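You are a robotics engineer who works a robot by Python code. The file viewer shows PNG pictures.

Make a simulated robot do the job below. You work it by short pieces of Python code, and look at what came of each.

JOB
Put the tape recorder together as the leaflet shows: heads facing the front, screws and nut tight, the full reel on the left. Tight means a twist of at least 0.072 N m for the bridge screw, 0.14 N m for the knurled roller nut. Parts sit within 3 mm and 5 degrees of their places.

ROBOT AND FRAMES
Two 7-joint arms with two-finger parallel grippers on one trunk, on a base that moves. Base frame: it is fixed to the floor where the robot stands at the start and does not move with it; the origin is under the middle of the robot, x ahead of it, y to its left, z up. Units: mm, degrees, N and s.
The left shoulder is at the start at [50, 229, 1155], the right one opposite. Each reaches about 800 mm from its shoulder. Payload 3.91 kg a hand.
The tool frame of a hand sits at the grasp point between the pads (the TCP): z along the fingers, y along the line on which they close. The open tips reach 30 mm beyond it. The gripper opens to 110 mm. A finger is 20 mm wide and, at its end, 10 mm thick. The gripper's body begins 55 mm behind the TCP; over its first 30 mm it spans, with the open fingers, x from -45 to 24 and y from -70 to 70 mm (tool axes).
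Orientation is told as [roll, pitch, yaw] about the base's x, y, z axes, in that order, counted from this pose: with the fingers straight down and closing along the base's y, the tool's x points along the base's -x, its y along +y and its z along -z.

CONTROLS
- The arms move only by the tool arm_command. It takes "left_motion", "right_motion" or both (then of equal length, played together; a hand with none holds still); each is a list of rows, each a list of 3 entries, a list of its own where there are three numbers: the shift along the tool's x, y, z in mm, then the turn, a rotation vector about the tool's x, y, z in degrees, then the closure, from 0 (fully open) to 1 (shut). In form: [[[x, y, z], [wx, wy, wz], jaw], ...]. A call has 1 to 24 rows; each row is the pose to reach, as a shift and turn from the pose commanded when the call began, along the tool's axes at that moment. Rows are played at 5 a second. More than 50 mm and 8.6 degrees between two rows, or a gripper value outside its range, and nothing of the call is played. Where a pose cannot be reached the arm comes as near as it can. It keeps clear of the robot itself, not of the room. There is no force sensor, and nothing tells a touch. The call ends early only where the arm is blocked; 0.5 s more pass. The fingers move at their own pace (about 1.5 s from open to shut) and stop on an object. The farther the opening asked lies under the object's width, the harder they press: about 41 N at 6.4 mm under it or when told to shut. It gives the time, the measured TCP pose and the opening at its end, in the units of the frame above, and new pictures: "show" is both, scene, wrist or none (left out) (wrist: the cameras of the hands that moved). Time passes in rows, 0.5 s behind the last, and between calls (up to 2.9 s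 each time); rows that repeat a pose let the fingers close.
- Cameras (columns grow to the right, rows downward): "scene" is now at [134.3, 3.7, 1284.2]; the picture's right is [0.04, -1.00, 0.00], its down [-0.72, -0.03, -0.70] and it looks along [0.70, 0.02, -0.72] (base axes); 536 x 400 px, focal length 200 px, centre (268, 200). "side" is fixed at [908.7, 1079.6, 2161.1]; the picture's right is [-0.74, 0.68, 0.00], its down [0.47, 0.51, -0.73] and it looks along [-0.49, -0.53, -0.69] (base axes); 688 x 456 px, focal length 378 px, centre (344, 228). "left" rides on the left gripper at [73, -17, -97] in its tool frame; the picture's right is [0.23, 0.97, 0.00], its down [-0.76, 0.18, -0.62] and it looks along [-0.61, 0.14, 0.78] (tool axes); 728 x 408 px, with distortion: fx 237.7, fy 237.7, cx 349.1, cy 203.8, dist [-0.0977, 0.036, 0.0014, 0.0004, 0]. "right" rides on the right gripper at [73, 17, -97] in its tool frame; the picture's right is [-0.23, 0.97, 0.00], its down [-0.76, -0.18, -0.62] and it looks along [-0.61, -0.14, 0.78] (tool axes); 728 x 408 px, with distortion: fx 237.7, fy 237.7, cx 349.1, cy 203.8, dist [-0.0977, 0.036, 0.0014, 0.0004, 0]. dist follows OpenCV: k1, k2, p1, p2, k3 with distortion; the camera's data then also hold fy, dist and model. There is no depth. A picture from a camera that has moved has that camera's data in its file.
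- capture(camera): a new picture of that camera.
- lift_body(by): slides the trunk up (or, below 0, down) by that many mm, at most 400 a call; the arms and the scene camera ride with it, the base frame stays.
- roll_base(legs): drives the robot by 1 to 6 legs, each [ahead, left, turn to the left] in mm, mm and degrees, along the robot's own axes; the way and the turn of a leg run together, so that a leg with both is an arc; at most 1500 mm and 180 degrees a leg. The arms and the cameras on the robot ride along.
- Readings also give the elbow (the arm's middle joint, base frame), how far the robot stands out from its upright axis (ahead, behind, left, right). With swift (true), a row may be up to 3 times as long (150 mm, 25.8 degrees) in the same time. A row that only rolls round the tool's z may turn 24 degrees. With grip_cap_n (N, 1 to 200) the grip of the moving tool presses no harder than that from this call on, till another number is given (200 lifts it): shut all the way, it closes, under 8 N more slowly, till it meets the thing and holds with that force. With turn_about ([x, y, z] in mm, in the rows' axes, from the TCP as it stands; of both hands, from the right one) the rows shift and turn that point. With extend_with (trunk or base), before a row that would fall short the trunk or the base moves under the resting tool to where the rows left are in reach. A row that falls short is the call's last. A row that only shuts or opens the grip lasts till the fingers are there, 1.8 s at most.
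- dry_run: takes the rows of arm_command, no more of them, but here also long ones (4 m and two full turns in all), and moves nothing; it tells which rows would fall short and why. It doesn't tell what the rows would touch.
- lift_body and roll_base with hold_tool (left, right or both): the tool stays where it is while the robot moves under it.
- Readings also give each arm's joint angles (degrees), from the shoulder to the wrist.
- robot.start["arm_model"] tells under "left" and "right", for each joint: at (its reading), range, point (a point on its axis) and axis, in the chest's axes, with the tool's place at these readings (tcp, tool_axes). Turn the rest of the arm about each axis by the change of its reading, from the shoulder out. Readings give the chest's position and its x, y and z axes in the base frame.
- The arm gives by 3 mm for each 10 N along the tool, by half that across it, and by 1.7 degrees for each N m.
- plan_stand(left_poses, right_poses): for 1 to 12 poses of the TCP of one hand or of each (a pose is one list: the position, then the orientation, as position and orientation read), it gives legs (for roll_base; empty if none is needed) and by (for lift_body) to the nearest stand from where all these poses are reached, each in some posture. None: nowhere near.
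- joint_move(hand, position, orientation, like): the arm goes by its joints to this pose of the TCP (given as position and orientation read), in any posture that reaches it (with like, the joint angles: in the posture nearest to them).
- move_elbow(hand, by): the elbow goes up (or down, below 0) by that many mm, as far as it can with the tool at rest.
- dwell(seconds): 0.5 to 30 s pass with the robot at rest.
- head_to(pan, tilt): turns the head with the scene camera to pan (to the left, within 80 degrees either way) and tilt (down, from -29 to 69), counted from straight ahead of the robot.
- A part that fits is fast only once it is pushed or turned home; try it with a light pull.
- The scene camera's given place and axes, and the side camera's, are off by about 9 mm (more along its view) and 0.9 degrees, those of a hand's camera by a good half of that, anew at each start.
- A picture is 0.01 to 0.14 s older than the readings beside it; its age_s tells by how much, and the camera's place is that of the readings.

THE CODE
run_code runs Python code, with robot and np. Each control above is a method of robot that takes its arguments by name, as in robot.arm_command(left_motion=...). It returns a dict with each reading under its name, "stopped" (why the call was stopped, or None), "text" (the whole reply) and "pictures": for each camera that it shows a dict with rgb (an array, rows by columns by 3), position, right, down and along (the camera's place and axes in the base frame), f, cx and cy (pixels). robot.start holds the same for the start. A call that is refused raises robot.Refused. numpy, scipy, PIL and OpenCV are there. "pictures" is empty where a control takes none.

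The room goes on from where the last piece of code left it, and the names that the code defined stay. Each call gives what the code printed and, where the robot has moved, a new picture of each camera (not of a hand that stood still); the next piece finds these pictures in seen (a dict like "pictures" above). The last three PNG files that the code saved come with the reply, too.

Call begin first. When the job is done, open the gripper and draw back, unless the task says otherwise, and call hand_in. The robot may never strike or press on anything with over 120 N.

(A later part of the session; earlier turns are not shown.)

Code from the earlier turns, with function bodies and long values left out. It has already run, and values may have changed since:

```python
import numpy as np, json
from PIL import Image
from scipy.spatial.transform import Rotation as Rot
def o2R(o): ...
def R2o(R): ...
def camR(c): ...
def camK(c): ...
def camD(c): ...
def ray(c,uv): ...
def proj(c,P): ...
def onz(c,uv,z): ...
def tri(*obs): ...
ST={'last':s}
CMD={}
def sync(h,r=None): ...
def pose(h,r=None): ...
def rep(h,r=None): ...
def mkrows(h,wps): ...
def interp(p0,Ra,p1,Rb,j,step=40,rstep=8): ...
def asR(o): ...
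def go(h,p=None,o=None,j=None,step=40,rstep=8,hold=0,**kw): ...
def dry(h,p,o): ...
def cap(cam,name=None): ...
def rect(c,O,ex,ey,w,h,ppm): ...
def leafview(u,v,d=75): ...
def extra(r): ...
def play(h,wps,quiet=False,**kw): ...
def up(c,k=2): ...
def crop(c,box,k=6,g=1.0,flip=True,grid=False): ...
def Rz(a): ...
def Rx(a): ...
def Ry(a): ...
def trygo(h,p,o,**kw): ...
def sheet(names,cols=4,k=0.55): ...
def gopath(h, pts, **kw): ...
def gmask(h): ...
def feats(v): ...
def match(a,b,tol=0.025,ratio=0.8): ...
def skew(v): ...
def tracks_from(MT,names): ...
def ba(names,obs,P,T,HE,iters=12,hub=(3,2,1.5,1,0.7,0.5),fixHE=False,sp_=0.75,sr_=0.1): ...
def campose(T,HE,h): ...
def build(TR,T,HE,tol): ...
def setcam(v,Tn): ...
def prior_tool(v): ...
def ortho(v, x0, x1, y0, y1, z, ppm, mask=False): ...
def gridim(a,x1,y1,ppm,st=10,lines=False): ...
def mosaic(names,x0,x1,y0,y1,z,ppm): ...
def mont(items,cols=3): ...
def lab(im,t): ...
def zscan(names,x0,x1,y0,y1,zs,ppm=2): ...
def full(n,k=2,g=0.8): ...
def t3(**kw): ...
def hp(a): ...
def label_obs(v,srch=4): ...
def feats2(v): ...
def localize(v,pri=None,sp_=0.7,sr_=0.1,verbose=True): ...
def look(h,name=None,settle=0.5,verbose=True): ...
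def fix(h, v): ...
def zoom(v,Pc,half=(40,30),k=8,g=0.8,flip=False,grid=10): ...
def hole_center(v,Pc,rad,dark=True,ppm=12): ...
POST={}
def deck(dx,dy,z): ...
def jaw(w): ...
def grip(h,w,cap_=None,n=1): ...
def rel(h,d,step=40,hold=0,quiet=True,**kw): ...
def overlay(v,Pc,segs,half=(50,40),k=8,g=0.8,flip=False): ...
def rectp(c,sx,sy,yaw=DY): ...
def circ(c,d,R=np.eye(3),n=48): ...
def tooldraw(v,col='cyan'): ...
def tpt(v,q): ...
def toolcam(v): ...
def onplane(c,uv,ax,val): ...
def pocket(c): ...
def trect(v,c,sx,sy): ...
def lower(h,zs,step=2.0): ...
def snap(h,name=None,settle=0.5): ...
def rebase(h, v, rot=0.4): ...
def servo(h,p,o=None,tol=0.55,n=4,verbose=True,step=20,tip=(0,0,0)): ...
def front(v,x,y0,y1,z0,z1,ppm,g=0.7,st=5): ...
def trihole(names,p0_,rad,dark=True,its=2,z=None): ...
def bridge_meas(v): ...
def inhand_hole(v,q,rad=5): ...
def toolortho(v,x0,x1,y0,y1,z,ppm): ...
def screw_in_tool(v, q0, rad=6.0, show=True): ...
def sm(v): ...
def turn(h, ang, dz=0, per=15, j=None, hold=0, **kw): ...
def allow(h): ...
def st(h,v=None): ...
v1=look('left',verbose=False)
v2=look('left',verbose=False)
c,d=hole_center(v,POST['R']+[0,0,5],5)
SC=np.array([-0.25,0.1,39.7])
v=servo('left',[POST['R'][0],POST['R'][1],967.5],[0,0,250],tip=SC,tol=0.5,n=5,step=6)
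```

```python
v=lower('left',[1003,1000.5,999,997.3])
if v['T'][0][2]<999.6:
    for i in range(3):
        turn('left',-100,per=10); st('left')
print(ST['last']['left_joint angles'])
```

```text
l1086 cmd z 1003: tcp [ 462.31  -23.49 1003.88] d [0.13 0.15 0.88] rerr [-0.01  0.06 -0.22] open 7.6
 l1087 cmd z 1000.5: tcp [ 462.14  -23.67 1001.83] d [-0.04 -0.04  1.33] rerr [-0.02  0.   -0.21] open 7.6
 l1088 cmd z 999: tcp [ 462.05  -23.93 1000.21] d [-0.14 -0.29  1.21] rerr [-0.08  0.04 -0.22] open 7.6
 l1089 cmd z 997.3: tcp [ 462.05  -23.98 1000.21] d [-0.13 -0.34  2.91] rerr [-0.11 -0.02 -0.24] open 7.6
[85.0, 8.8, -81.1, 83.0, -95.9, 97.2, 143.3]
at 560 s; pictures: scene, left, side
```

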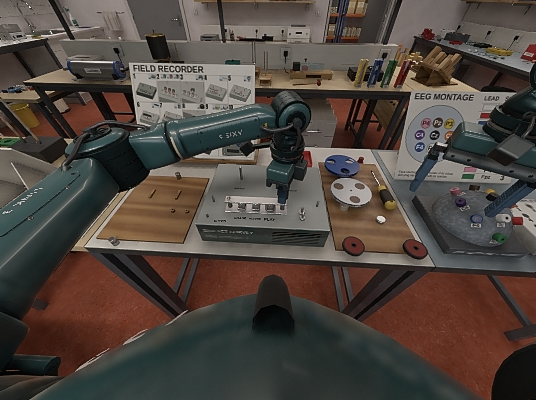

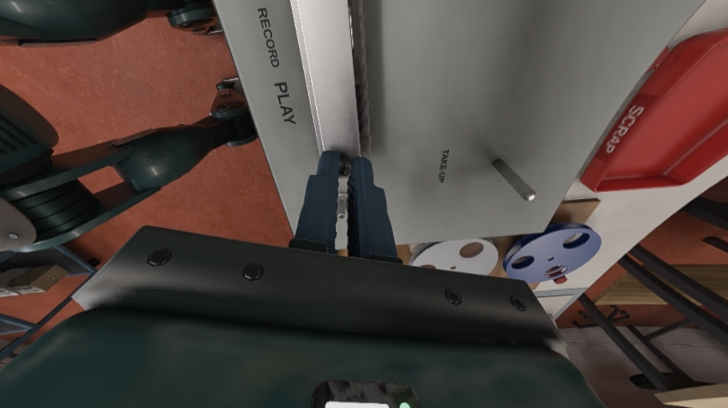

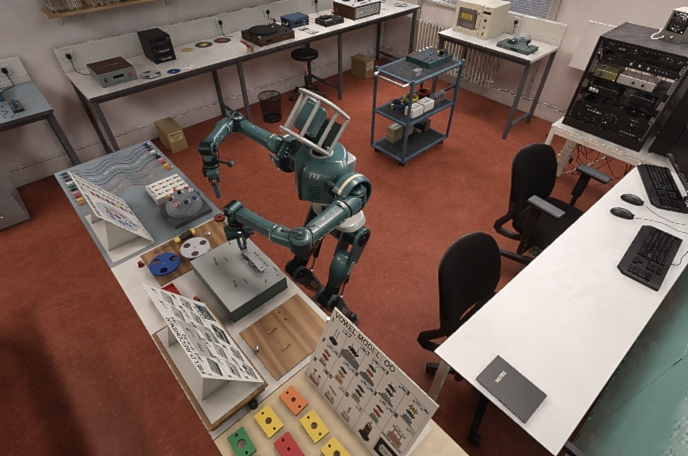

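```python
lower('left',[998.2])
for i in range(4):
    turn('left',-75,per=10); st('left')
print(ST['last']['left_joint angles'])
```

```text
l1090 cmd z 998.2: tcp [ 462.18  -23.95 1000.23] d [-0.   -0.32  2.03] rerr [-0.1   0.13 -0.29] open 7.6
 l1091 yaw 175.0 cmdz 998.2 tcp [462.43 -24.04 999.82] d [ 0.25 -0.4   1.62] rerr [-0.26 -0.08  0.03] open 7.6 sd [0.13 0.03]
 l1092 yaw 100.0 cmdz 998.2 tcp [462.25 -24.52 999.66] d [ 0.07 -0.88  1.46] rerr [-0.32 -0.26 -0.05] open 7.6 sd [0.32 0.05]
 l1093 yaw 25.0 cmdz 998.2 tcp [462.02 -24.16 999.53] d [-0.16 -0.52  1.33] rerr [-0.52 -0.12 -0.03] open 7.6 sd [0.13 0.04]
 l1094 yaw -50.0 cmdz 998.2 tcp [462.13 -24.04 999.46] d [-0.05 -0.4   1.26] rerr [-0.42  0.39 -0.22] open 7.6 sd [0.2  0.02]
[88.8, 9.3, -86.2, 82.9, -91.1, 93.1, -156.6]
at 571 s; pictures: scene, left, side
```

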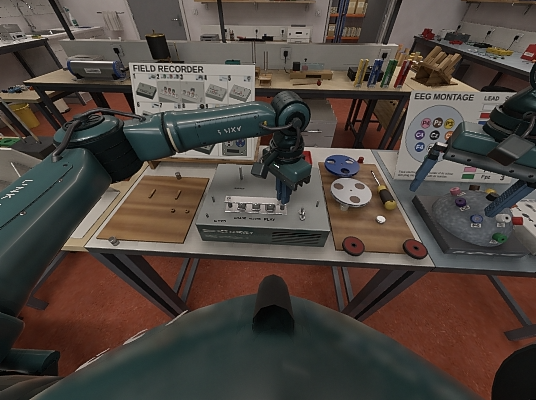

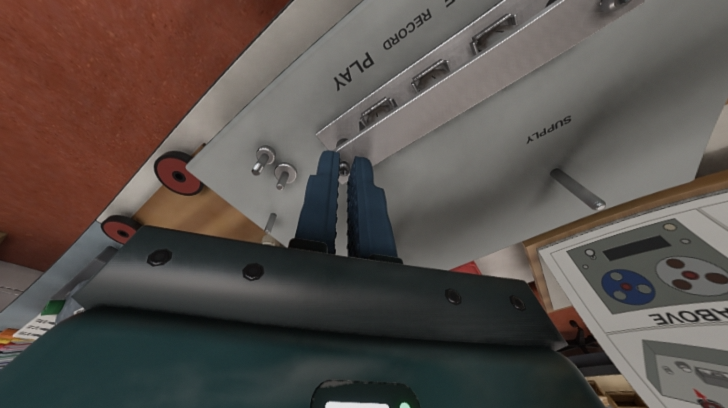

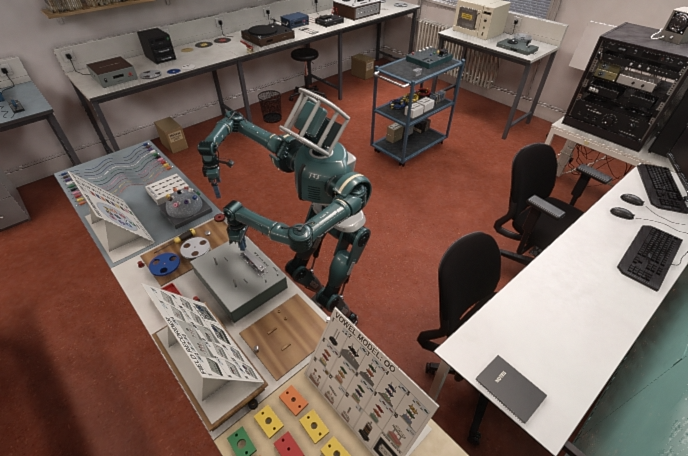

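```python
def yawof(v): return R2o(v['T'][1])[2]
def dyaw(a,b): return Rot.from_matrix(a['T'][1]@b['T'][1].T).as_rotvec(degrees=True)
def release_measure(h,w):
    a=look(h,verbose=False); grip(h,w,n=2); b=look(h,verbose=False)
    d=dyaw(a,b); print(f"  release: z {a['T'][0][2]:.2f}->{b['T'][0][2]:.2f} xy {a['T'][0][:2]}->{b['T'][0][:2]} spring-back {d} => twist {d[2]/1.7:.3f} Nm"); return a,b
def stroke(h,c,z,ang=300,force=15,wopen=14,dz=-0.5,back=None):
    rel(h,[0,0,z+1.5-CMD[h][0][2]]) if abs(z+1.5-CMD[h][0][2])>1 else None
    turn(h,ang if back is None else back,per=22)
    v=servo(h,[c[0],c[1],z],tol=0.55,n=3,verbose=False); 
    grip(h,0,force,n=3); a=look(h,verbose=False)
    turn(h,-ang,dz=dz,per=15)
    b,c_=release_measure(h,wopen)
    print(f"  stroke: open {a['open']}/{b['open']} z {a['T'][0][2]:.2f}->{b['T'][0][2]:.2f}")
    return a,b,c_
lower('left',[999.3]); release_measure('left',14)
ims=[]
for i in range(2):
    a,b,c_=stroke('left',POST['R'],998.0)
    ims+=[toolortho(x,-10,10,-10,10,28,16) for x in (a,b)]
mont(ims,4).point(lambda p:int(255*(p/255)**0.6)).save('a.png')
```

```text
l1095 cmd z 999.3: tcp [462.18 -24.08 999.44] d [ 0.   -0.44  0.14] rerr [-0.37  0.46 -0.23] open 7.6
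  release: z 999.41->1000.48 xy [462.18 -24.08]->[462.91 -23.3 ] spring-back [-0.51  0.49  0.  ] => twist 0.003 Nm
  release: z 996.62->996.69 xy [462.14 -24.51]->[462.15 -24.46] spring-back [ 0.02 -0.01 -0.01] => twist -0.005 Nm
  stroke: open 7.8/7.8 z 997.40->996.62
  release: z 996.53->996.52 xy [462.   -24.02]->[462.96 -23.26] spring-back [-0.54  0.01 -0.49] => twist -0.290 Nm
  stroke: open 7.9/7.9 z 997.32->996.53
at 602 s; pictures: scene, left, side, a.png
```

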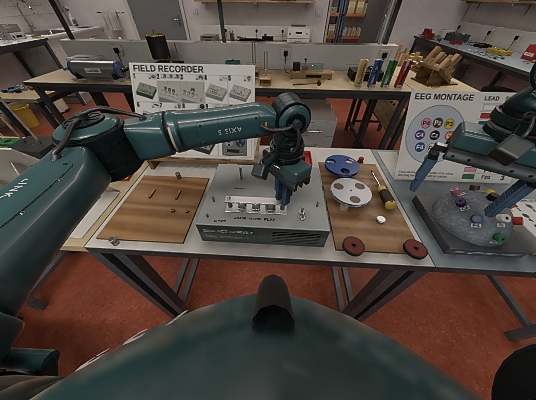

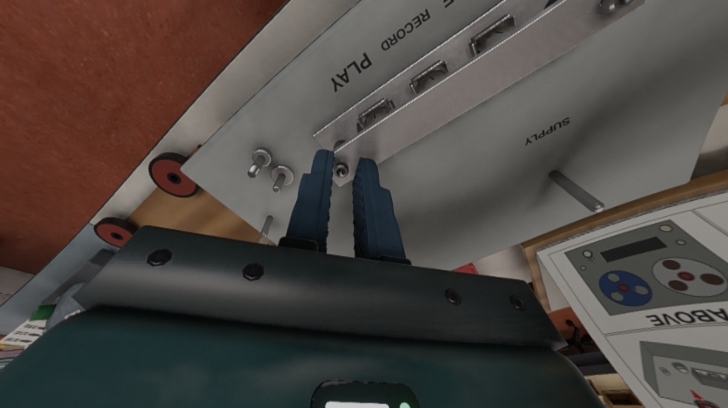

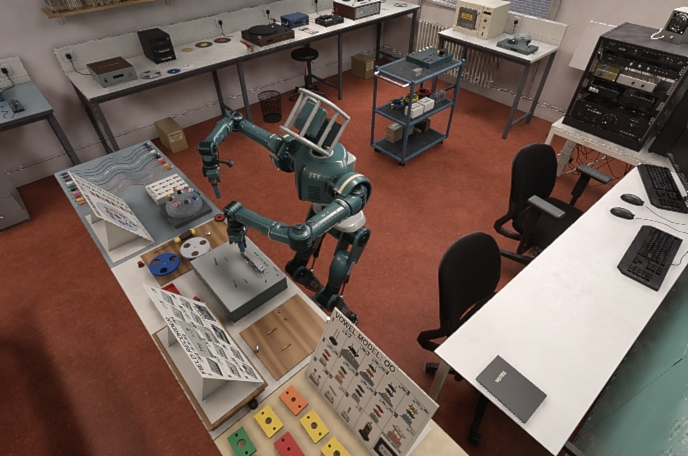

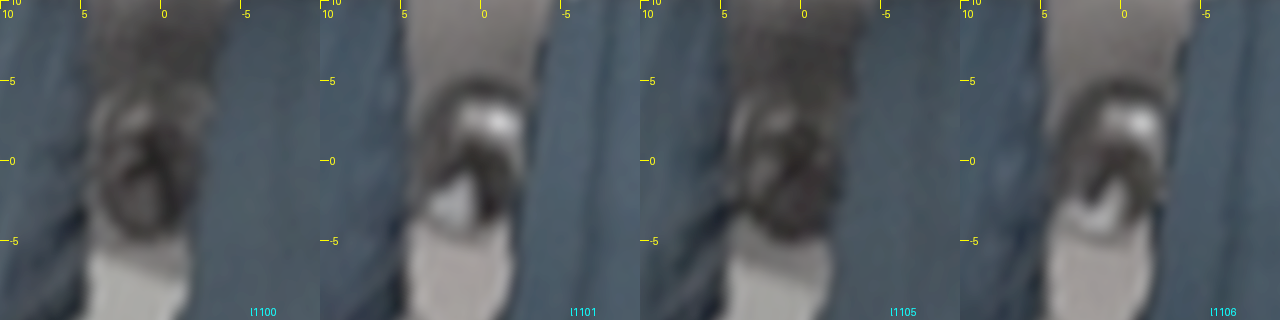

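```python
rel('left',[0,0,2]); turn('left',300,per=22)
v=servo('left',[POST['R'][0],POST['R'][1],997.6],tol=0.55,n=4)
grip('left',0,15,n=3); vs=[st('left')]
for i in range(9):
    turn('left',-30,per=10); vs.append(st('left'))
mont([toolortho(x,-8,8,-8,8,28.5,20) for x in vs],5).point(lambda p:int(255*(p/255)**0.7)).save('a.png')
```

```text
l1108 err [0.37 0.63 0.06] rerr [-0.21 -0.18 -0.31] sd [0.09 0.11 0.13] open 14.0
 l1109 err [ 0.41 -0.39 -0.91] rerr [-0.15 -0.2  -0.31] sd [0.11 0.11 0.13] open 14.0
 l1110 yaw -110.0 cmdz 996.7 tcp [461.85 -24.37 996.64] d [-0.59  0.18 -0.05] rerr [-0.11 -0.12  0.11] open 7.9 sd [0.13 0.03]
 l1111 yaw -140.0 cmdz 996.7 tcp [461.88 -24.35 996.51] d [-0.57  0.2  -0.18] rerr [ 0.03  0.01 -0.36] open 7.9 sd [0.09 0.03]
 l1112 yaw -170.0 cmdz 996.7 tcp [462.01 -24.18 996.46] d [-0.43  0.37 -0.23] rerr [ 0.1   0.27 -0.43] open 7.9 sd [0.11 0.02]
 l1113 yaw 160.0 cmdz 996.7 tcp [462.07 -24.23 996.4 ] d [-0.38  0.32 -0.29] rerr [ 0.19 -0.03 -0.18] open 7.9 sd [0.15 0.03]
 l1114 yaw 130.0 cmdz 996.7 tcp [462.5  -24.09 996.54] d [ 0.05  0.46 -0.15] rerr [ 0.01  0.49 -0.38] open 7.9 sd [0.18 0.03]
 l1115 yaw 100.0 cmdz 996.7 tcp [462.35 -24.34 996.3 ] d [-0.1   0.21 -0.38] rerr [-0.04  0.22  0.22] open 7.9 sd [0.32 0.05]
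 l1116 yaw 70.0 cmdz 996.7 tcp [462.39 -24.3  996.46] d [-0.05  0.25 -0.23] rerr [ 0.04  0.17 -0.05] open 7.9 sd [0.13 0.04]
 l1117 yaw 40.0 cmdz 996.7 tcp [462.52 -24.32 996.31] d [ 0.07  0.23 -0.38] rerr [ 0.08  0.31 -0.13] open 7.9 sd [0.12 0.04]
 l1118 yaw 10.0 cmdz 996.7 tcp [462.48 -24.21 996.3 ] d [ 0.03  0.34 -0.38] rerr [-0.18  0.25 -0.14] open 7.9 sd [0.11 0.02]
 l1119 yaw -20.0 cmdz 996.7 tcp [462.36 -24.41 996.31] d [-0.09  0.14 -0.38] rerr [-0.05  0.27  0.06] open 7.9 sd [0.15 0.01]
at 624 s; pictures: scene, left, side, a.png
```

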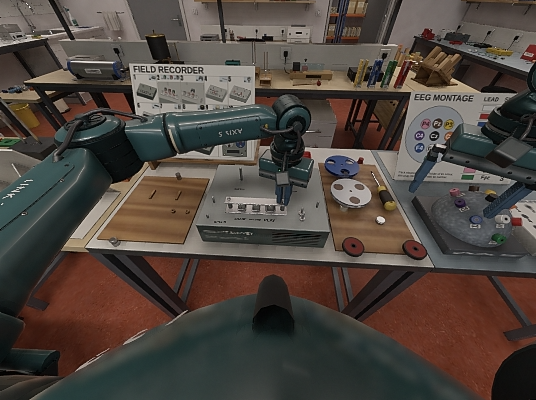

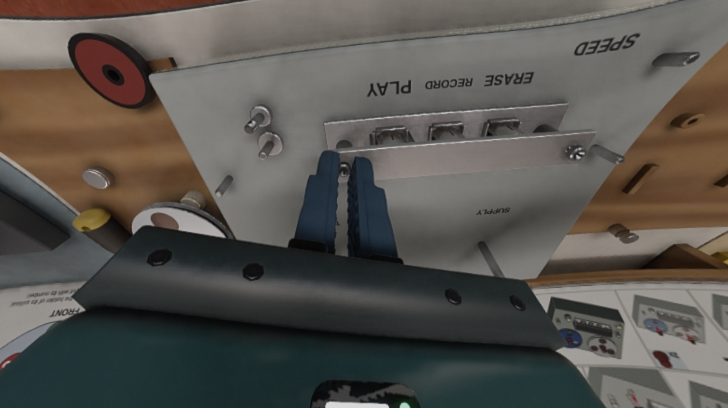

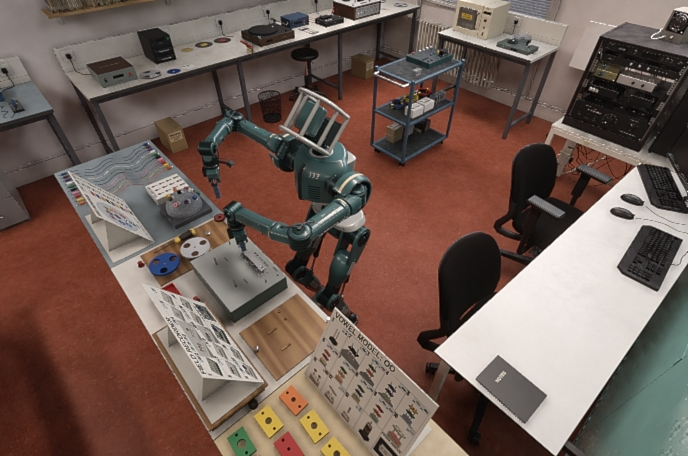

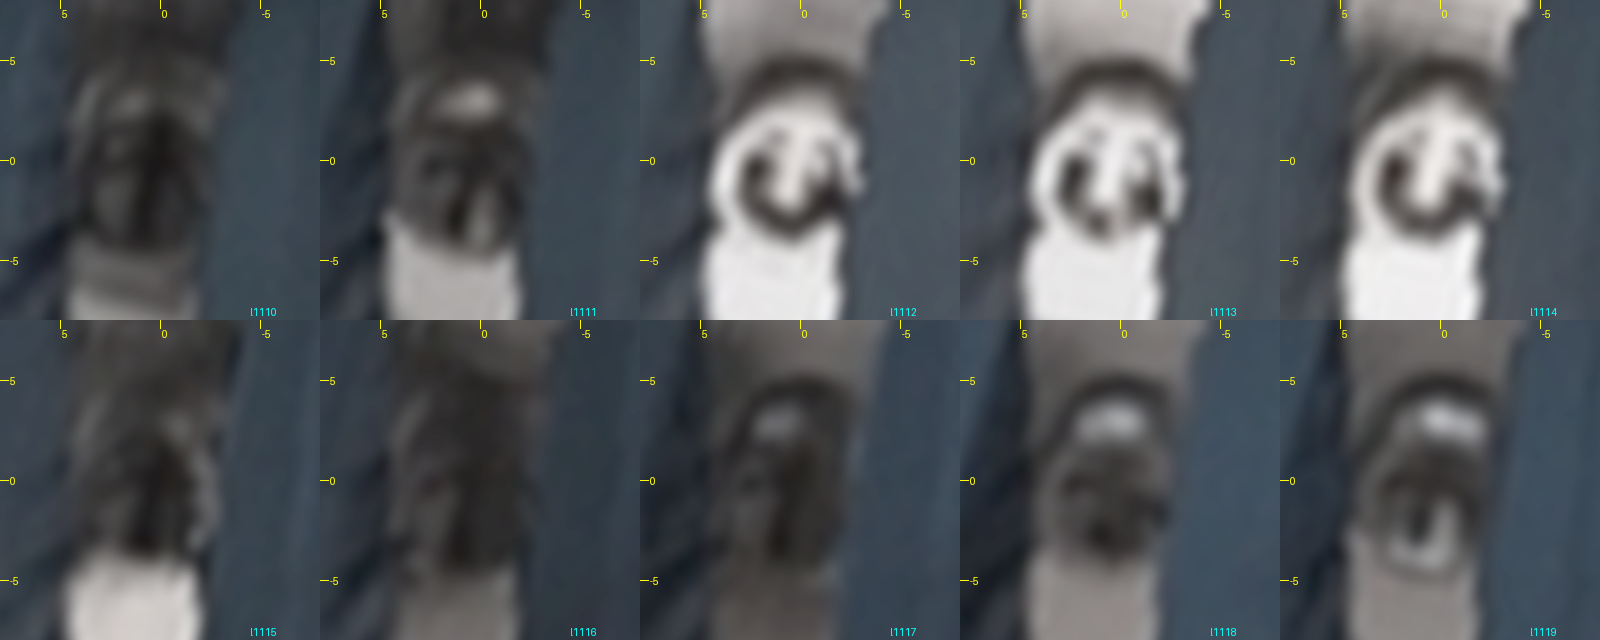

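```python
release_measure('left',16)
rel('left',[0,0,30],step=10)
go('left',[465,-10,1020],[0,-20,0],j=jaw(80),quiet=True)
go('left',[468,-10,1000],[0,-52,0],quiet=True); va=look('left')
go('left',[470,128,1000],[0,-52,0],quiet=True); vb=look('left')
go('left',[470,128,1030],[0,0,0],quiet=True)
mont([front(vb,464.5,100,130,955,978,25),front(va,462,-39,-9,955,978,25)],2).save('a.png')
```

```text
release: z 996.30->997.85 xy [462.36 -24.41]->[462.65 -24.53] spring-back [-0.01  0.5   0.01] => twist 0.008 Nm
l1122: 257 feats (178 ok), 4 labels [0.1 0.1 0.2 0.2]; tcp [ 467.95  -10.3  1000.45] o [ -0.35 -52.05   0.45] d=[ 0.11 -0.57  0.02  0.   -0.05  0.12] sd=[0.08 0.07 0.09] vs cmd [-0.05 -0.3   0.45]
l1123: 346 feats (279 ok), 0 labels []; tcp [468.88 127.63 998.11] o [ -0.35 -51.99   0.42] d=[-0.5   0.42 -0.55 -0.04  0.02  0.01] sd=[0.3  0.15 0.24] vs cmd [-1.12 -0.37 -1.89]
at 634 s; pictures: scene, left, side, a.png
```

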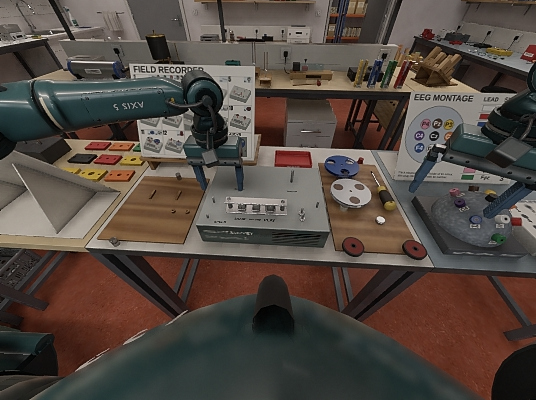

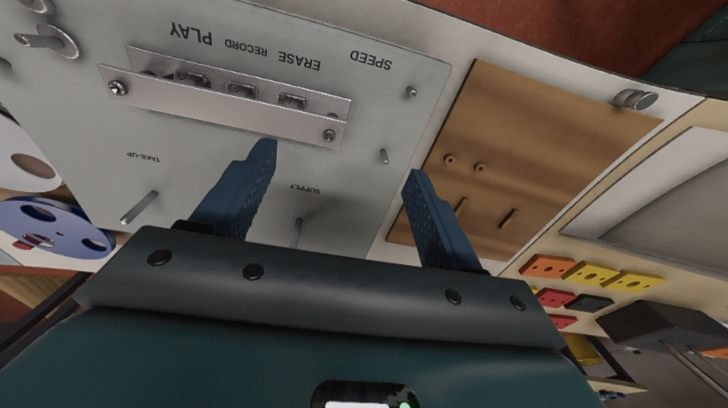

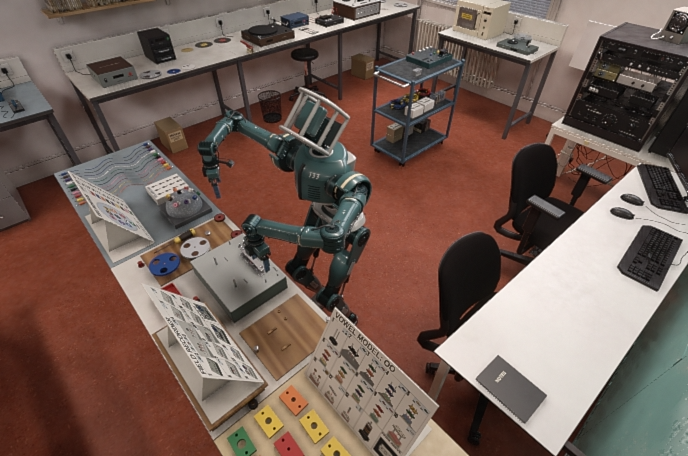

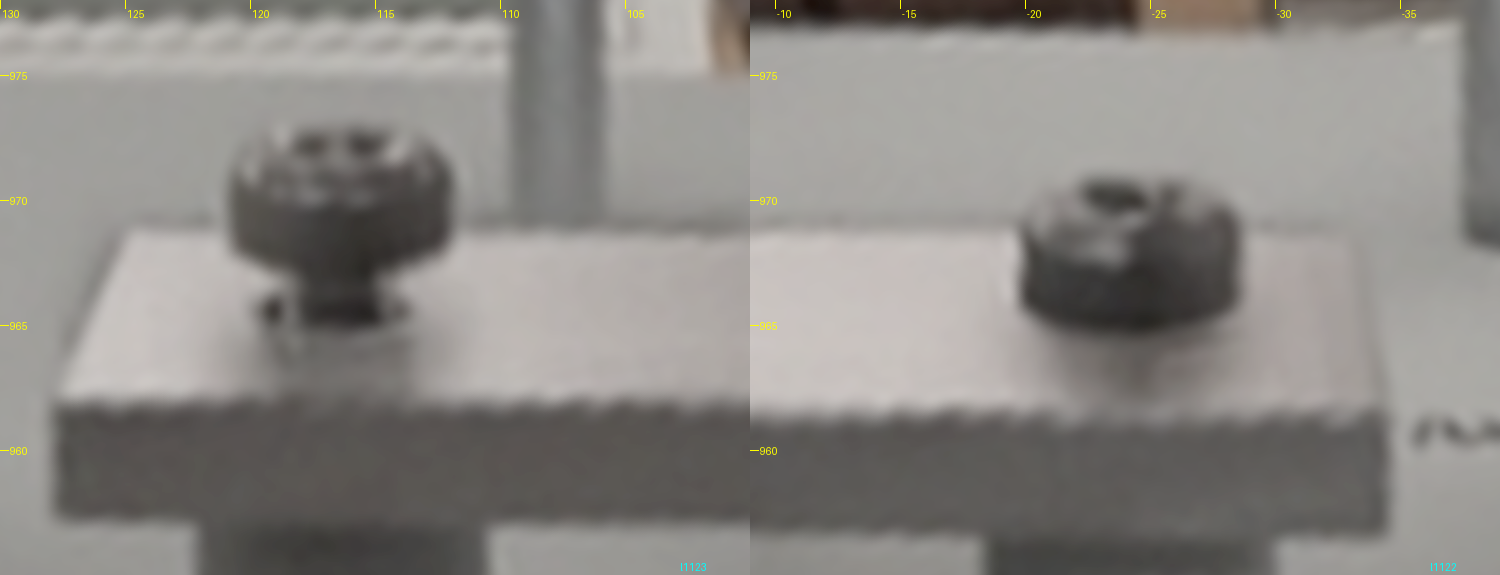

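```python
go('left',[POST['L'][0],POST['L'][1],1020],[0,0,-30],j=jaw(14),quiet=True,hold=2); print(ST['last']['left_joint angles'])
v=look('left'); rebase('left',v)
go('left',[POST['L'][0],POST['L'][1],1001],step=6,quiet=True)
for z in (999.3,998.7,998.1,997.7):
    a,b,c_=stroke('left',POST['L'],z,ang=290)
print(ST['last']['left_joint angles'])
```

```text
[99.2, 32.2, -96.5, 97.7, -82.6, 87.5, -144.9]
l1124: 336 feats (234 ok), 9 labels [0.1 0.  0.2 0.1 0.  0.1 0.  0.  0. ]; tcp [ 464.96  114.21 1019.88] o [  0.09   0.09 -29.96] d=[ 0.44 -0.11  0.88 -0.01 -0.03 -0.01] sd=[0.07 0.08 0.12] vs cmd [ 0.45 -1.3  -0.12]
  release: z 997.88->998.88 xy [464.75 115.46]->[465.49 115.56] spring-back [0.01 0.52 0.01] => twist 0.008 Nm
  stroke: open 7.7/7.7 z 998.41->997.88
  release: z 998.60->998.56 xy [464.6  115.34]->[464.62 114.29] spring-back [-0.    0.01  0.01] => twist 0.007 Nm
  stroke: open 7.4/7.8 z 999.17->998.60
  release: z 997.51->997.61 xy [464.55 115.49]->[466.23 116.62] spring-back [-0.26  0.01 -0.45] => twist -0.263 Nm
  stroke: open 7.8/7.5 z 997.96->997.51
  release: z 997.09->998.10 xy [464.4  115.58]->[465.38 115.64] spring-back [0.02 0.03 0.01] => twist 0.007 Nm
  stroke: open 7.4/7.5 z 997.70->997.09
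[94.6, 32.6, -96.6, 98.0, -86.6, 85.3, -145.1]
at 695 s; pictures: scene, left, side
```

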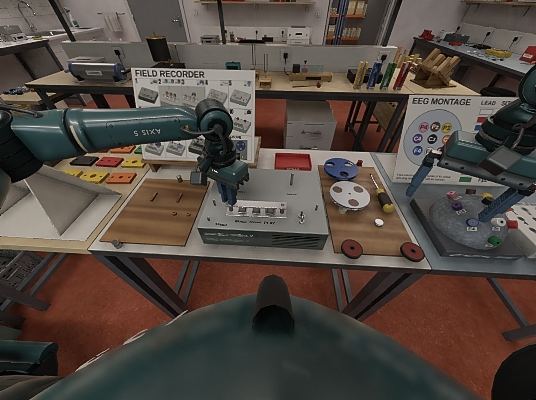

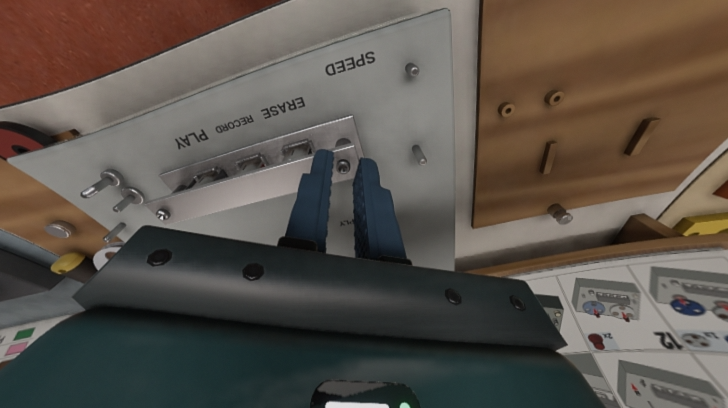

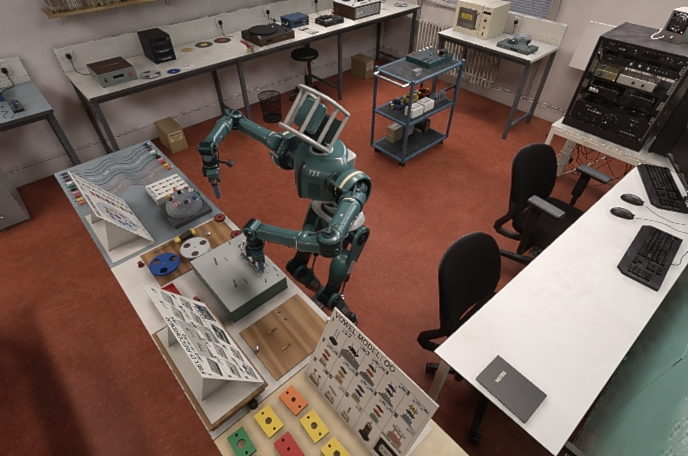

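```python
a,b,c_=stroke('left',POST['L'],997.7,ang=290,dz=-0.3)
print(ST['last']['chest position'])
mont([toolortho(x,-8,8,-8,8,28.5,20) for x in (a,b,c_)],3).point(lambda p:int(255*(p/255)**0.7)).save('a.png')
```

```text
release: z 996.82->996.83 xy [464.51 115.36]->[464.53 115.34] spring-back [-0.01 -0.02 -0.  ] => twist -0.002 Nm
  stroke: open 7.4/7.3 z 997.77->996.82
[-1.2, -0.0, 1189.6]
at 710 s; pictures: scene, side, a.png
```

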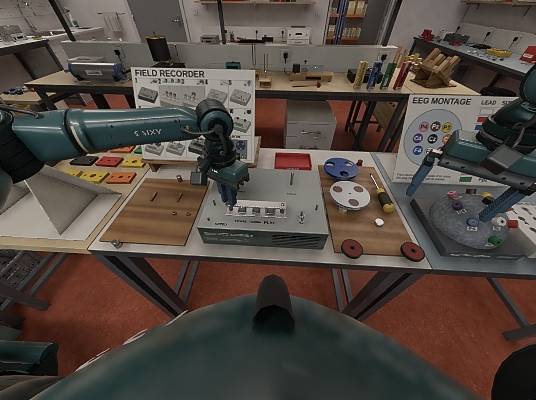

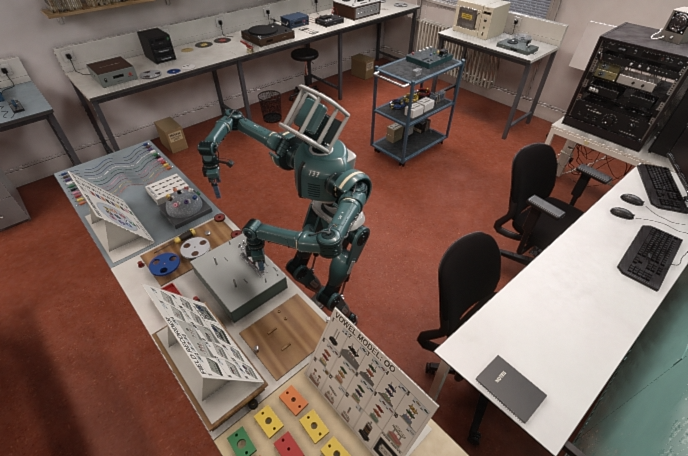

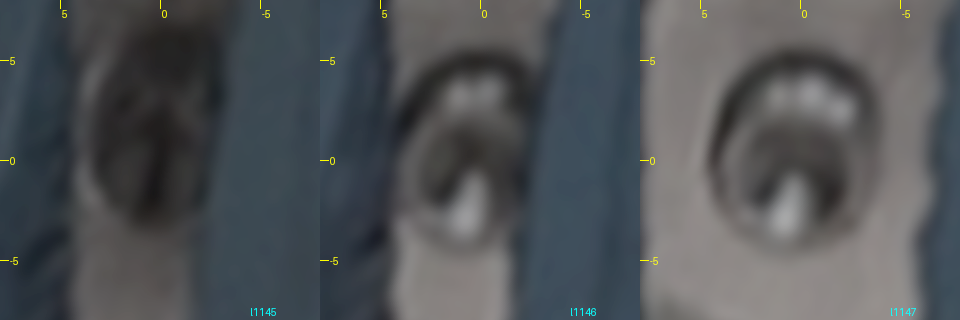

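```python
def cross_img(v,c,ppm=24,r=6.5,z=968.8):
    a=rect(v,[c[0]+r,c[1]+r,z],[0,-1,0],[-1,0,0],2*r,2*r,ppm); return lab(Image.fromarray(a),v['name'])
def setyaw(h,yaw_to,cur,per=22):
    turn(h,yaw_to-cur,per=per)
rel('left',[0,0,2]); turn('left',210,per=22); 
c=POST['L']; ims=[]
def test_turn(h,c,ang,force,z=997.4,wopen=16):
    v=servo(h,[c[0],c[1],z],tol=0.55,n=3,verbose=False); a=v
    grip(h,0,force,n=3); turn(h,-ang,per=8); b,_=release_measure(h,wopen)
    rel(h,[0,0,1.5]); turn(h,ang,per=22); rel(h,[0,0,-1.5]); d=look(h,verbose=False)
    return a,d
a,d=test_turn('left',c,45,15)
ims=[cross_img(a,c),cross_img(d,c)]
a,d=test_turn('left',c,45,15)
ims+=[cross_img(d,c)]
mont(ims,3).save('a.png')
```

```text
release: z 996.81->995.96 xy [465.05 115.44]->[464.93 115.58] spring-back [-0.03 -0.1  -0.35] => twist -0.206 Nm
  release: z 997.46->998.38 xy [465.15 115.56]->[466.03 114.53] spring-back [-0.05  0.4  -0.53] => twist -0.314 Nm
at 730 s; pictures: scene, left, side, a.png
```

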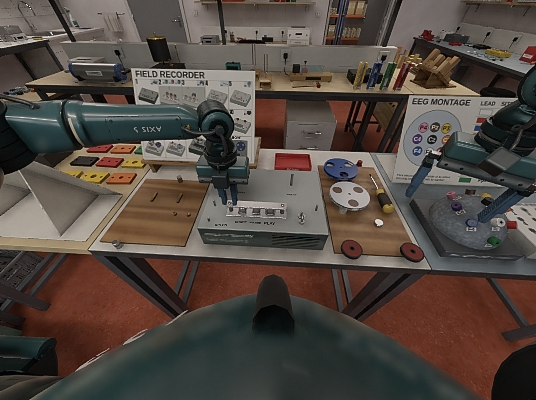

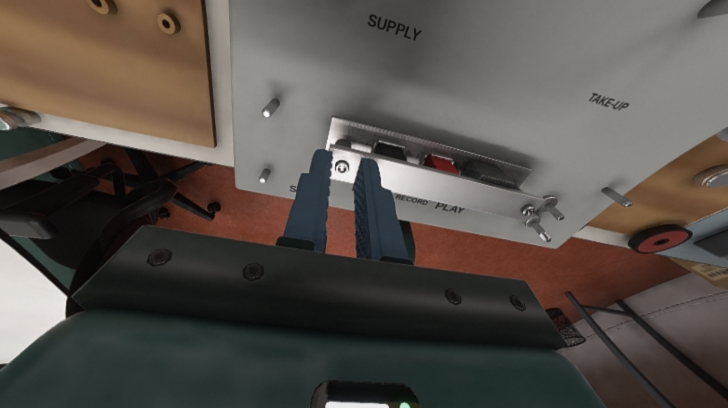

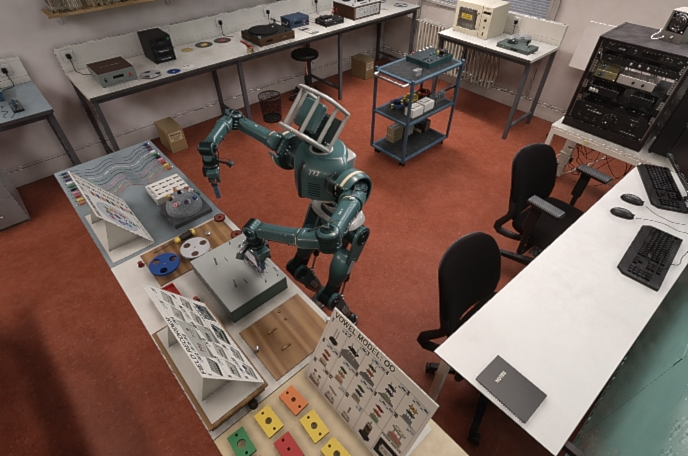

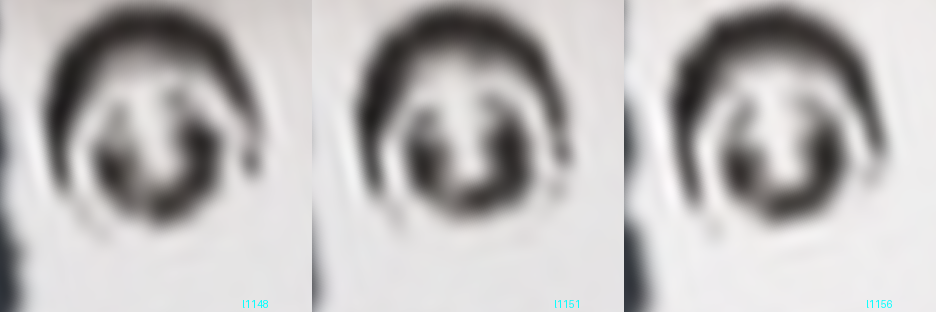

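```python
rel('left',[0,0,15],step=8); c=POST['R']
go('left',[c[0],c[1],1012],quiet=True); go('left',[c[0],c[1],1001],step=6,quiet=True)
a,d=test_turn('left',c,45,15)
ims=[cross_img(a,c,z=969.4),cross_img(d,c,z=969.4)]
a,d=test_turn('left',c,22,15)
ims+=[cross_img(d,c,z=969.4)]
a,d=test_turn('left',c,23,15)
ims+=[cross_img(d,c,z=969.4)]
mont(ims,4).save('a.png')
```

```text
release: z 997.43->997.46 xy [462.39 -24.2 ]->[462.38 -24.19] spring-back [ 0.01 -0.01  0.01] => twist 0.009 Nm
  release: z 997.85->997.88 xy [462.03 -23.99]->[461.99 -23.95] spring-back [0.03 0.02 0.01] => twist 0.003 Nm
  release: z 997.71->997.71 xy [461.96 -23.99]->[462.34 -23.73] spring-back [ 0.    0.01 -0.  ] => twist -0.000 Nm
at 761 s; pictures: scene, left, side, a.png
```

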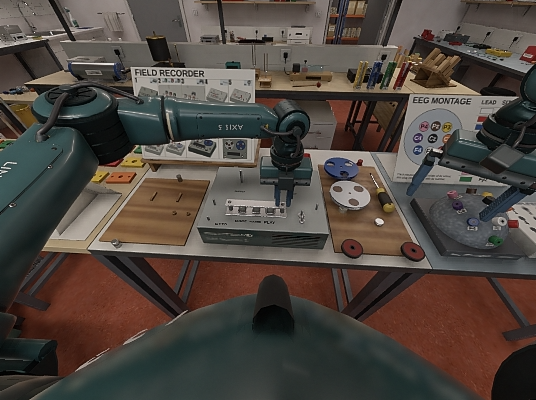

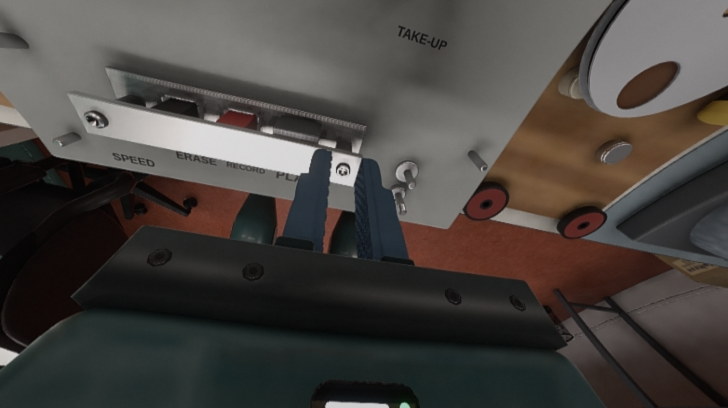

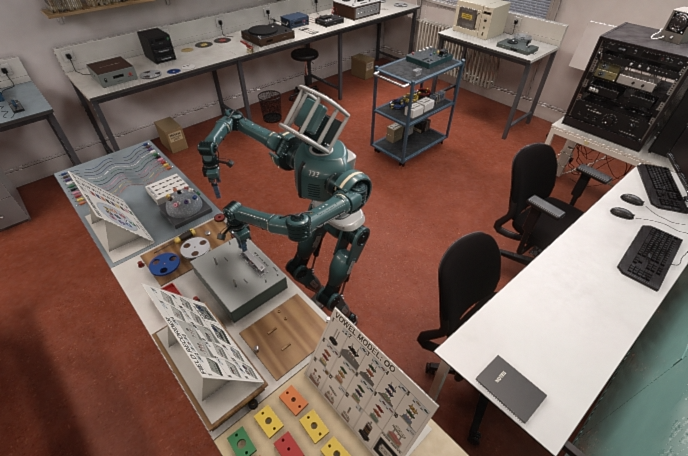

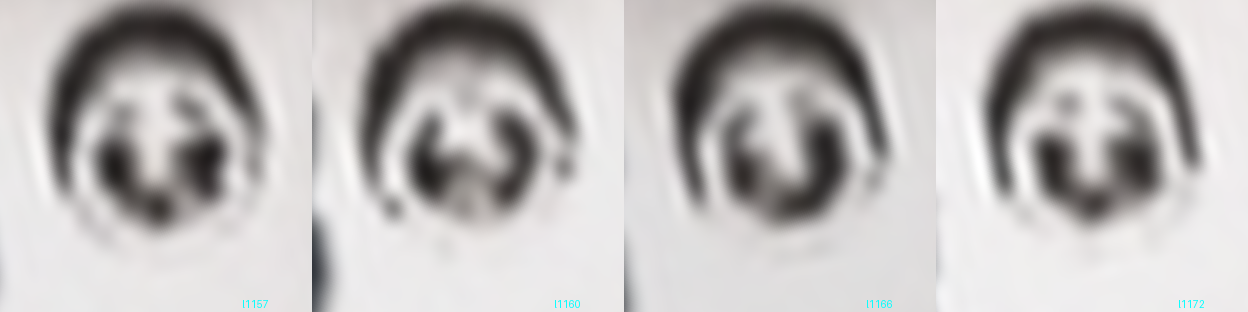

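```python
a,b,c_=stroke('left',c,997.6,ang=290,dz=-0.4,back=70)
rel('left',[0,0,2]); turn('left',220,per=22)
a,d=test_turn('left',c,45,15); ims=[cross_img(a,c),cross_img(d,c)]
a,d=test_turn('left',c,45,15); ims+=[cross_img(d,c)]
mont(ims,3).save('a.png')
```

```text
release: z 997.30->996.76 xy [462.26 -24.56]->[462.25 -24.64] spring-back [-0.02 -0.01 -0.  ] => twist -0.002 Nm
  stroke: open 8.0/7.3 z 996.59->997.30
  release: z 997.57->997.77 xy [461.95 -23.3 ]->[462.6  -23.26] spring-back [ 0.04  0.6  -0.49] => twist -0.285 Nm
  release: z 997.68->997.40 xy [462.25 -23.95]->[462.25 -25.02] spring-back [-0.07  0.01  0.02] => twist 0.012 Nm
at 796 s; pictures: scene, side, a.png
```

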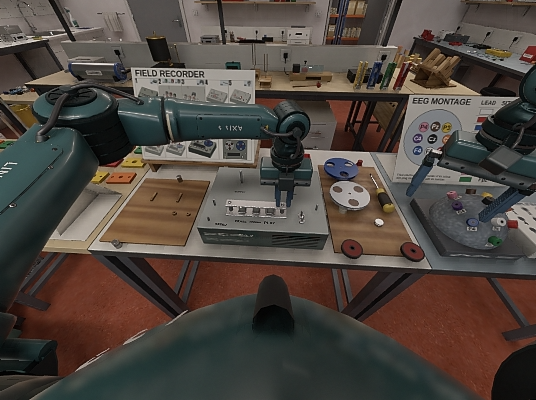

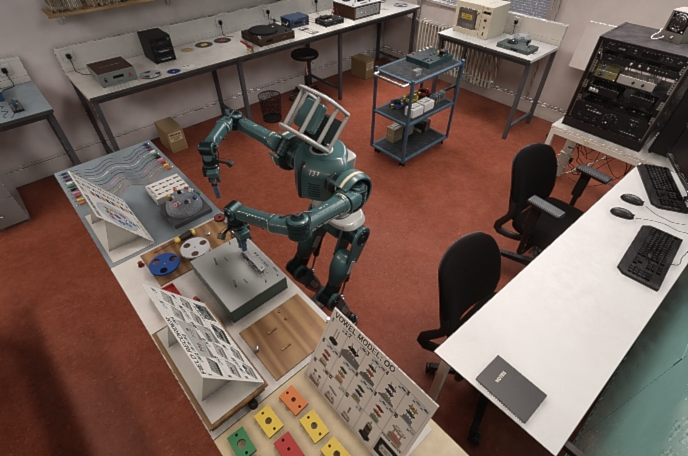

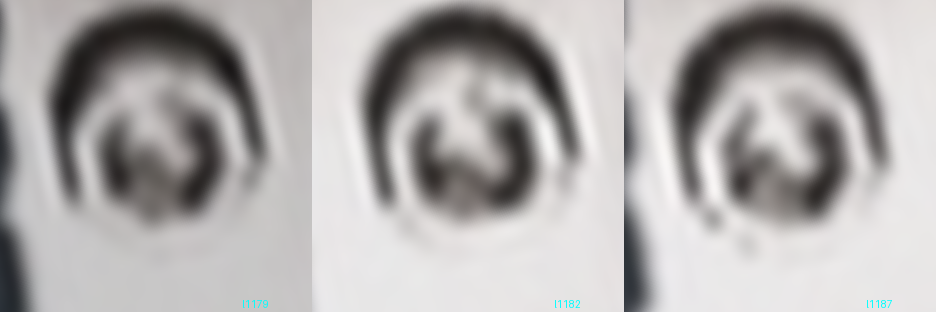

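```python
v=servo('left',[c[0],c[1],997.0],tol=0.55,n=3)
grip('left',0,8,n=4); v0=st('left')
for k in (2,1,1,1,1,1):
    rel('left',[0,0,k]); v=st('left')
    if v['T'][0][2]-v0['T'][0][2]>0.8: break
z=v0['T'][0][2]+0.3; p=CMD['left'][0].copy(); p[2]=z; go('left',p,quiet=True); grip('left',16,n=2); st('left')
```

```text
l1188 err [ 0.36 -0.72 -0.4 ] rerr [-0.19 -0.04 -0.09] sd [0.11 0.11 0.14] open 15.7
 l1189 err [ 0.29  0.33 -0.36] rerr [-0.2  -0.06 -0.09] sd [0.1  0.1  0.13] open 15.7
 l1190 yaw 180.0 cmdz 996.6 tcp [461.58 -24.03 996.92] d [-0.75 -0.2   0.28] rerr [-0.2  -0.03 -0.06] open 7.9 sd [0.13 0.03]
 l1191 yaw 180.0 cmdz 998.6 tcp [461.6  -24.05 996.89] d [-0.73 -0.21 -1.74] rerr [-0.19 -0.01 -0.06] open 7.9 sd [0.13 0.02]
 l1192 yaw 180.0 cmdz 999.6 tcp [461.65 -24.05 996.95] d [-0.68 -0.21 -2.69] rerr [-0.19  0.04 -0.06] open 7.9 sd [0.12 0.02]
 l1193 yaw 180.0 cmdz 1000.6 tcp [ 462.05  -24.09 1002.89] d [-0.27 -0.26  2.25] rerr [-0.39 -0.27 -0.03] open 3.7 sd [0.13 0.03]
 l1194 yaw 180.0 cmdz 997.2 tcp [462.39 -23.34 997.84] d [0.06 0.5  0.63] rerr [-0.18  0.    0.01] open 16.0 sd [0.12 0.02]
at 805 s; pictures: scene, side
```

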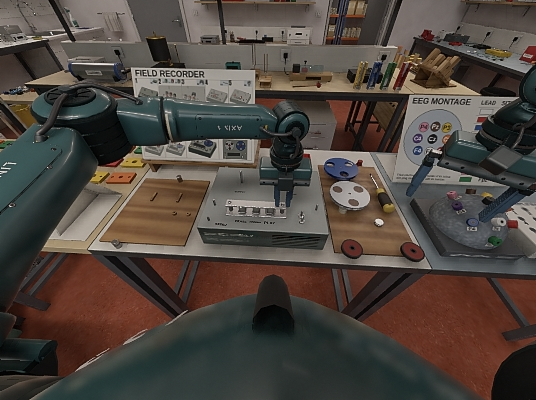

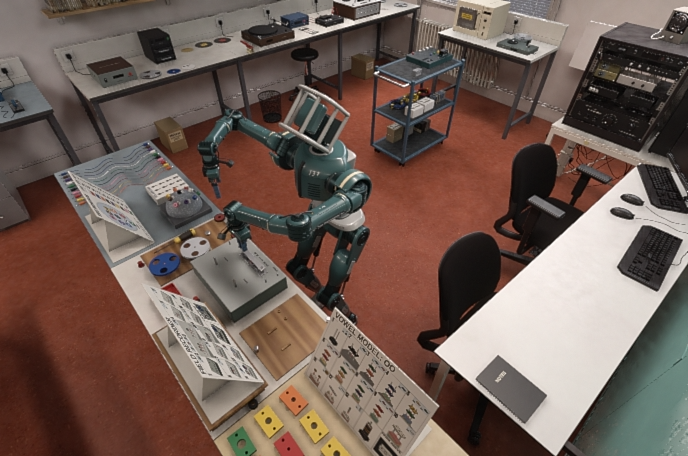

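```python
ims=[]
a,d=test_turn('left',c,60,28,z=997.0); ims+=[cross_img(a,c),cross_img(d,c)]
a,d=test_turn('left',c,60,28,z=997.0); ims+=[cross_img(d,c)]
rel('left',[0,0,15],step=8); c=POST['L']
go('left',[c[0],c[1],1012],quiet=True); go('left',[c[0],c[1],1001],step=6,quiet=True)
a,d=test_turn('left',c,60,28,z=997.0); ims+=[cross_img(a,c),cross_img(d,c)]
a,d=test_turn('left',c,60,28,z=997.0); ims+=[cross_img(d,c)]
mont(ims,3).save('a.png')
```

```text
release: z 996.78->996.93 xy [462.22 -23.98]->[462.21 -23.97] spring-back [ 0.02 -0.02 -0.01] => twist -0.004 Nm
  release: z 996.69->996.81 xy [462.51 -24.92]->[462.15 -25.23] spring-back [ 0.02 -0.63  0.03] => twist 0.015 Nm
  release: z 997.40->997.42 xy [464.91 115.79]->[465.85 115.75] spring-back [-0.01  0.03  0.01] => twist 0.007 Nm
  release: z 996.88->996.04 xy [465.23 115.55]->[465.94 116.4 ] spring-back [-0.51  0.47 -0.49] => twist -0.286 Nm
at 846 s; pictures: scene, left, side, a.png
```

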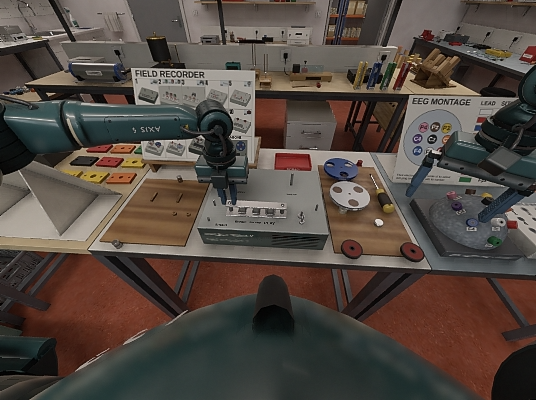

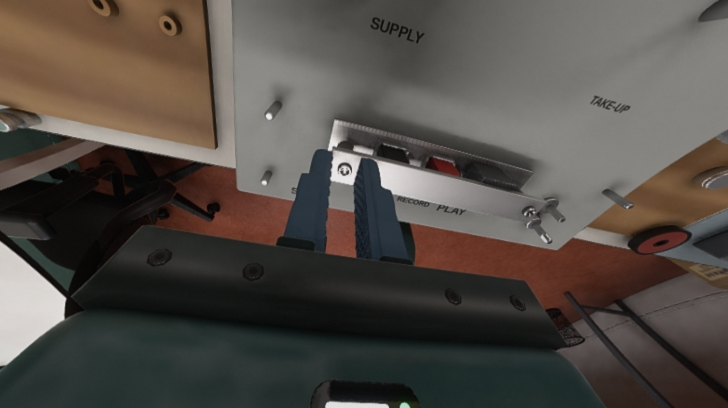

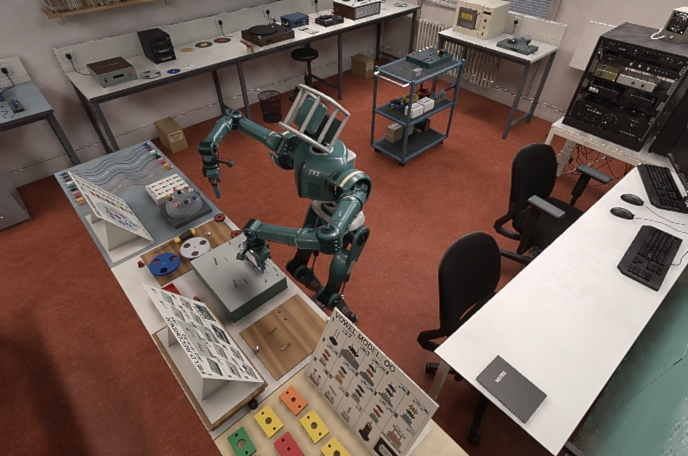

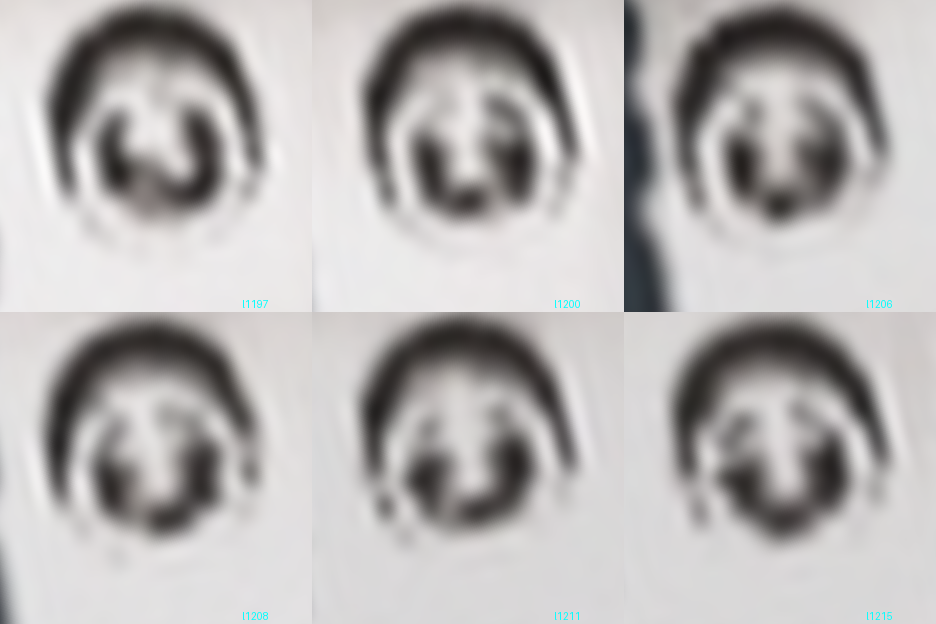

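```python
rel('left',[0,0,35],step=12)
go('left',[500,250,1050],[0,0,90],j=jaw(110),quiet=True)
go('left',[540,320,1040],[0,0,0],quiet=True)
go('left',[600,320,1000],[0,-60,0],quiet=True)
go('left',[640,318,952],[0,-75,0],quiet=True,step=20); va=look('left','u3')
go('left',[630,350,952],[0,-75,-25],quiet=True,step=20); vb=look('left','u4')
print(ST['last']['left_elbow'],ST['last']['left_joint angles'])
mont([zoom(x,[800,250,870],(190,45),4,0.45,flip=True,grid=20) for x in (va,vb)],1).save('a.png')
```

```text
EXTRA ['left hand out of reach, approached as far as the arm can: row 3 (row 3: joint 5, 7 at its end (1 is at the shoulder); short by 7.0 mm and 2.0 degrees)']
left t=857.6 p=[626.2 321.4 967.7] o=[ -0.5 -69.3   0.5] open=109.9 err=[-13.8   3.4  15.7] rerr=[-0.18  5.7   0.02] stop=None
Traceback (most recent call last):
  File "code79", line 6, in <module>
    go('left',[640,318,952],[0,-75,0],quiet=True,step=20); va=look('left','u3')
    ~~^^^^^^^^^^^^^^^^^^^^^^^^^^^^^^^^^^^^^^^^^^^^^^^^^^^
  File "code3", line 45, in go
    return play(h,w,**kw)
  File "code7", line 15, in play
    rep(h); sync(h); raise RuntimeError('stopped: '+str(r['stopped']))
                     ^^^^^^^^^^^^^^^^^^^^^^^^^^^^^^^^^^^^^^^^^^^^^^^^^
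RuntimeError: stopped: None
at 858 s; pictures: scene, left, side
```

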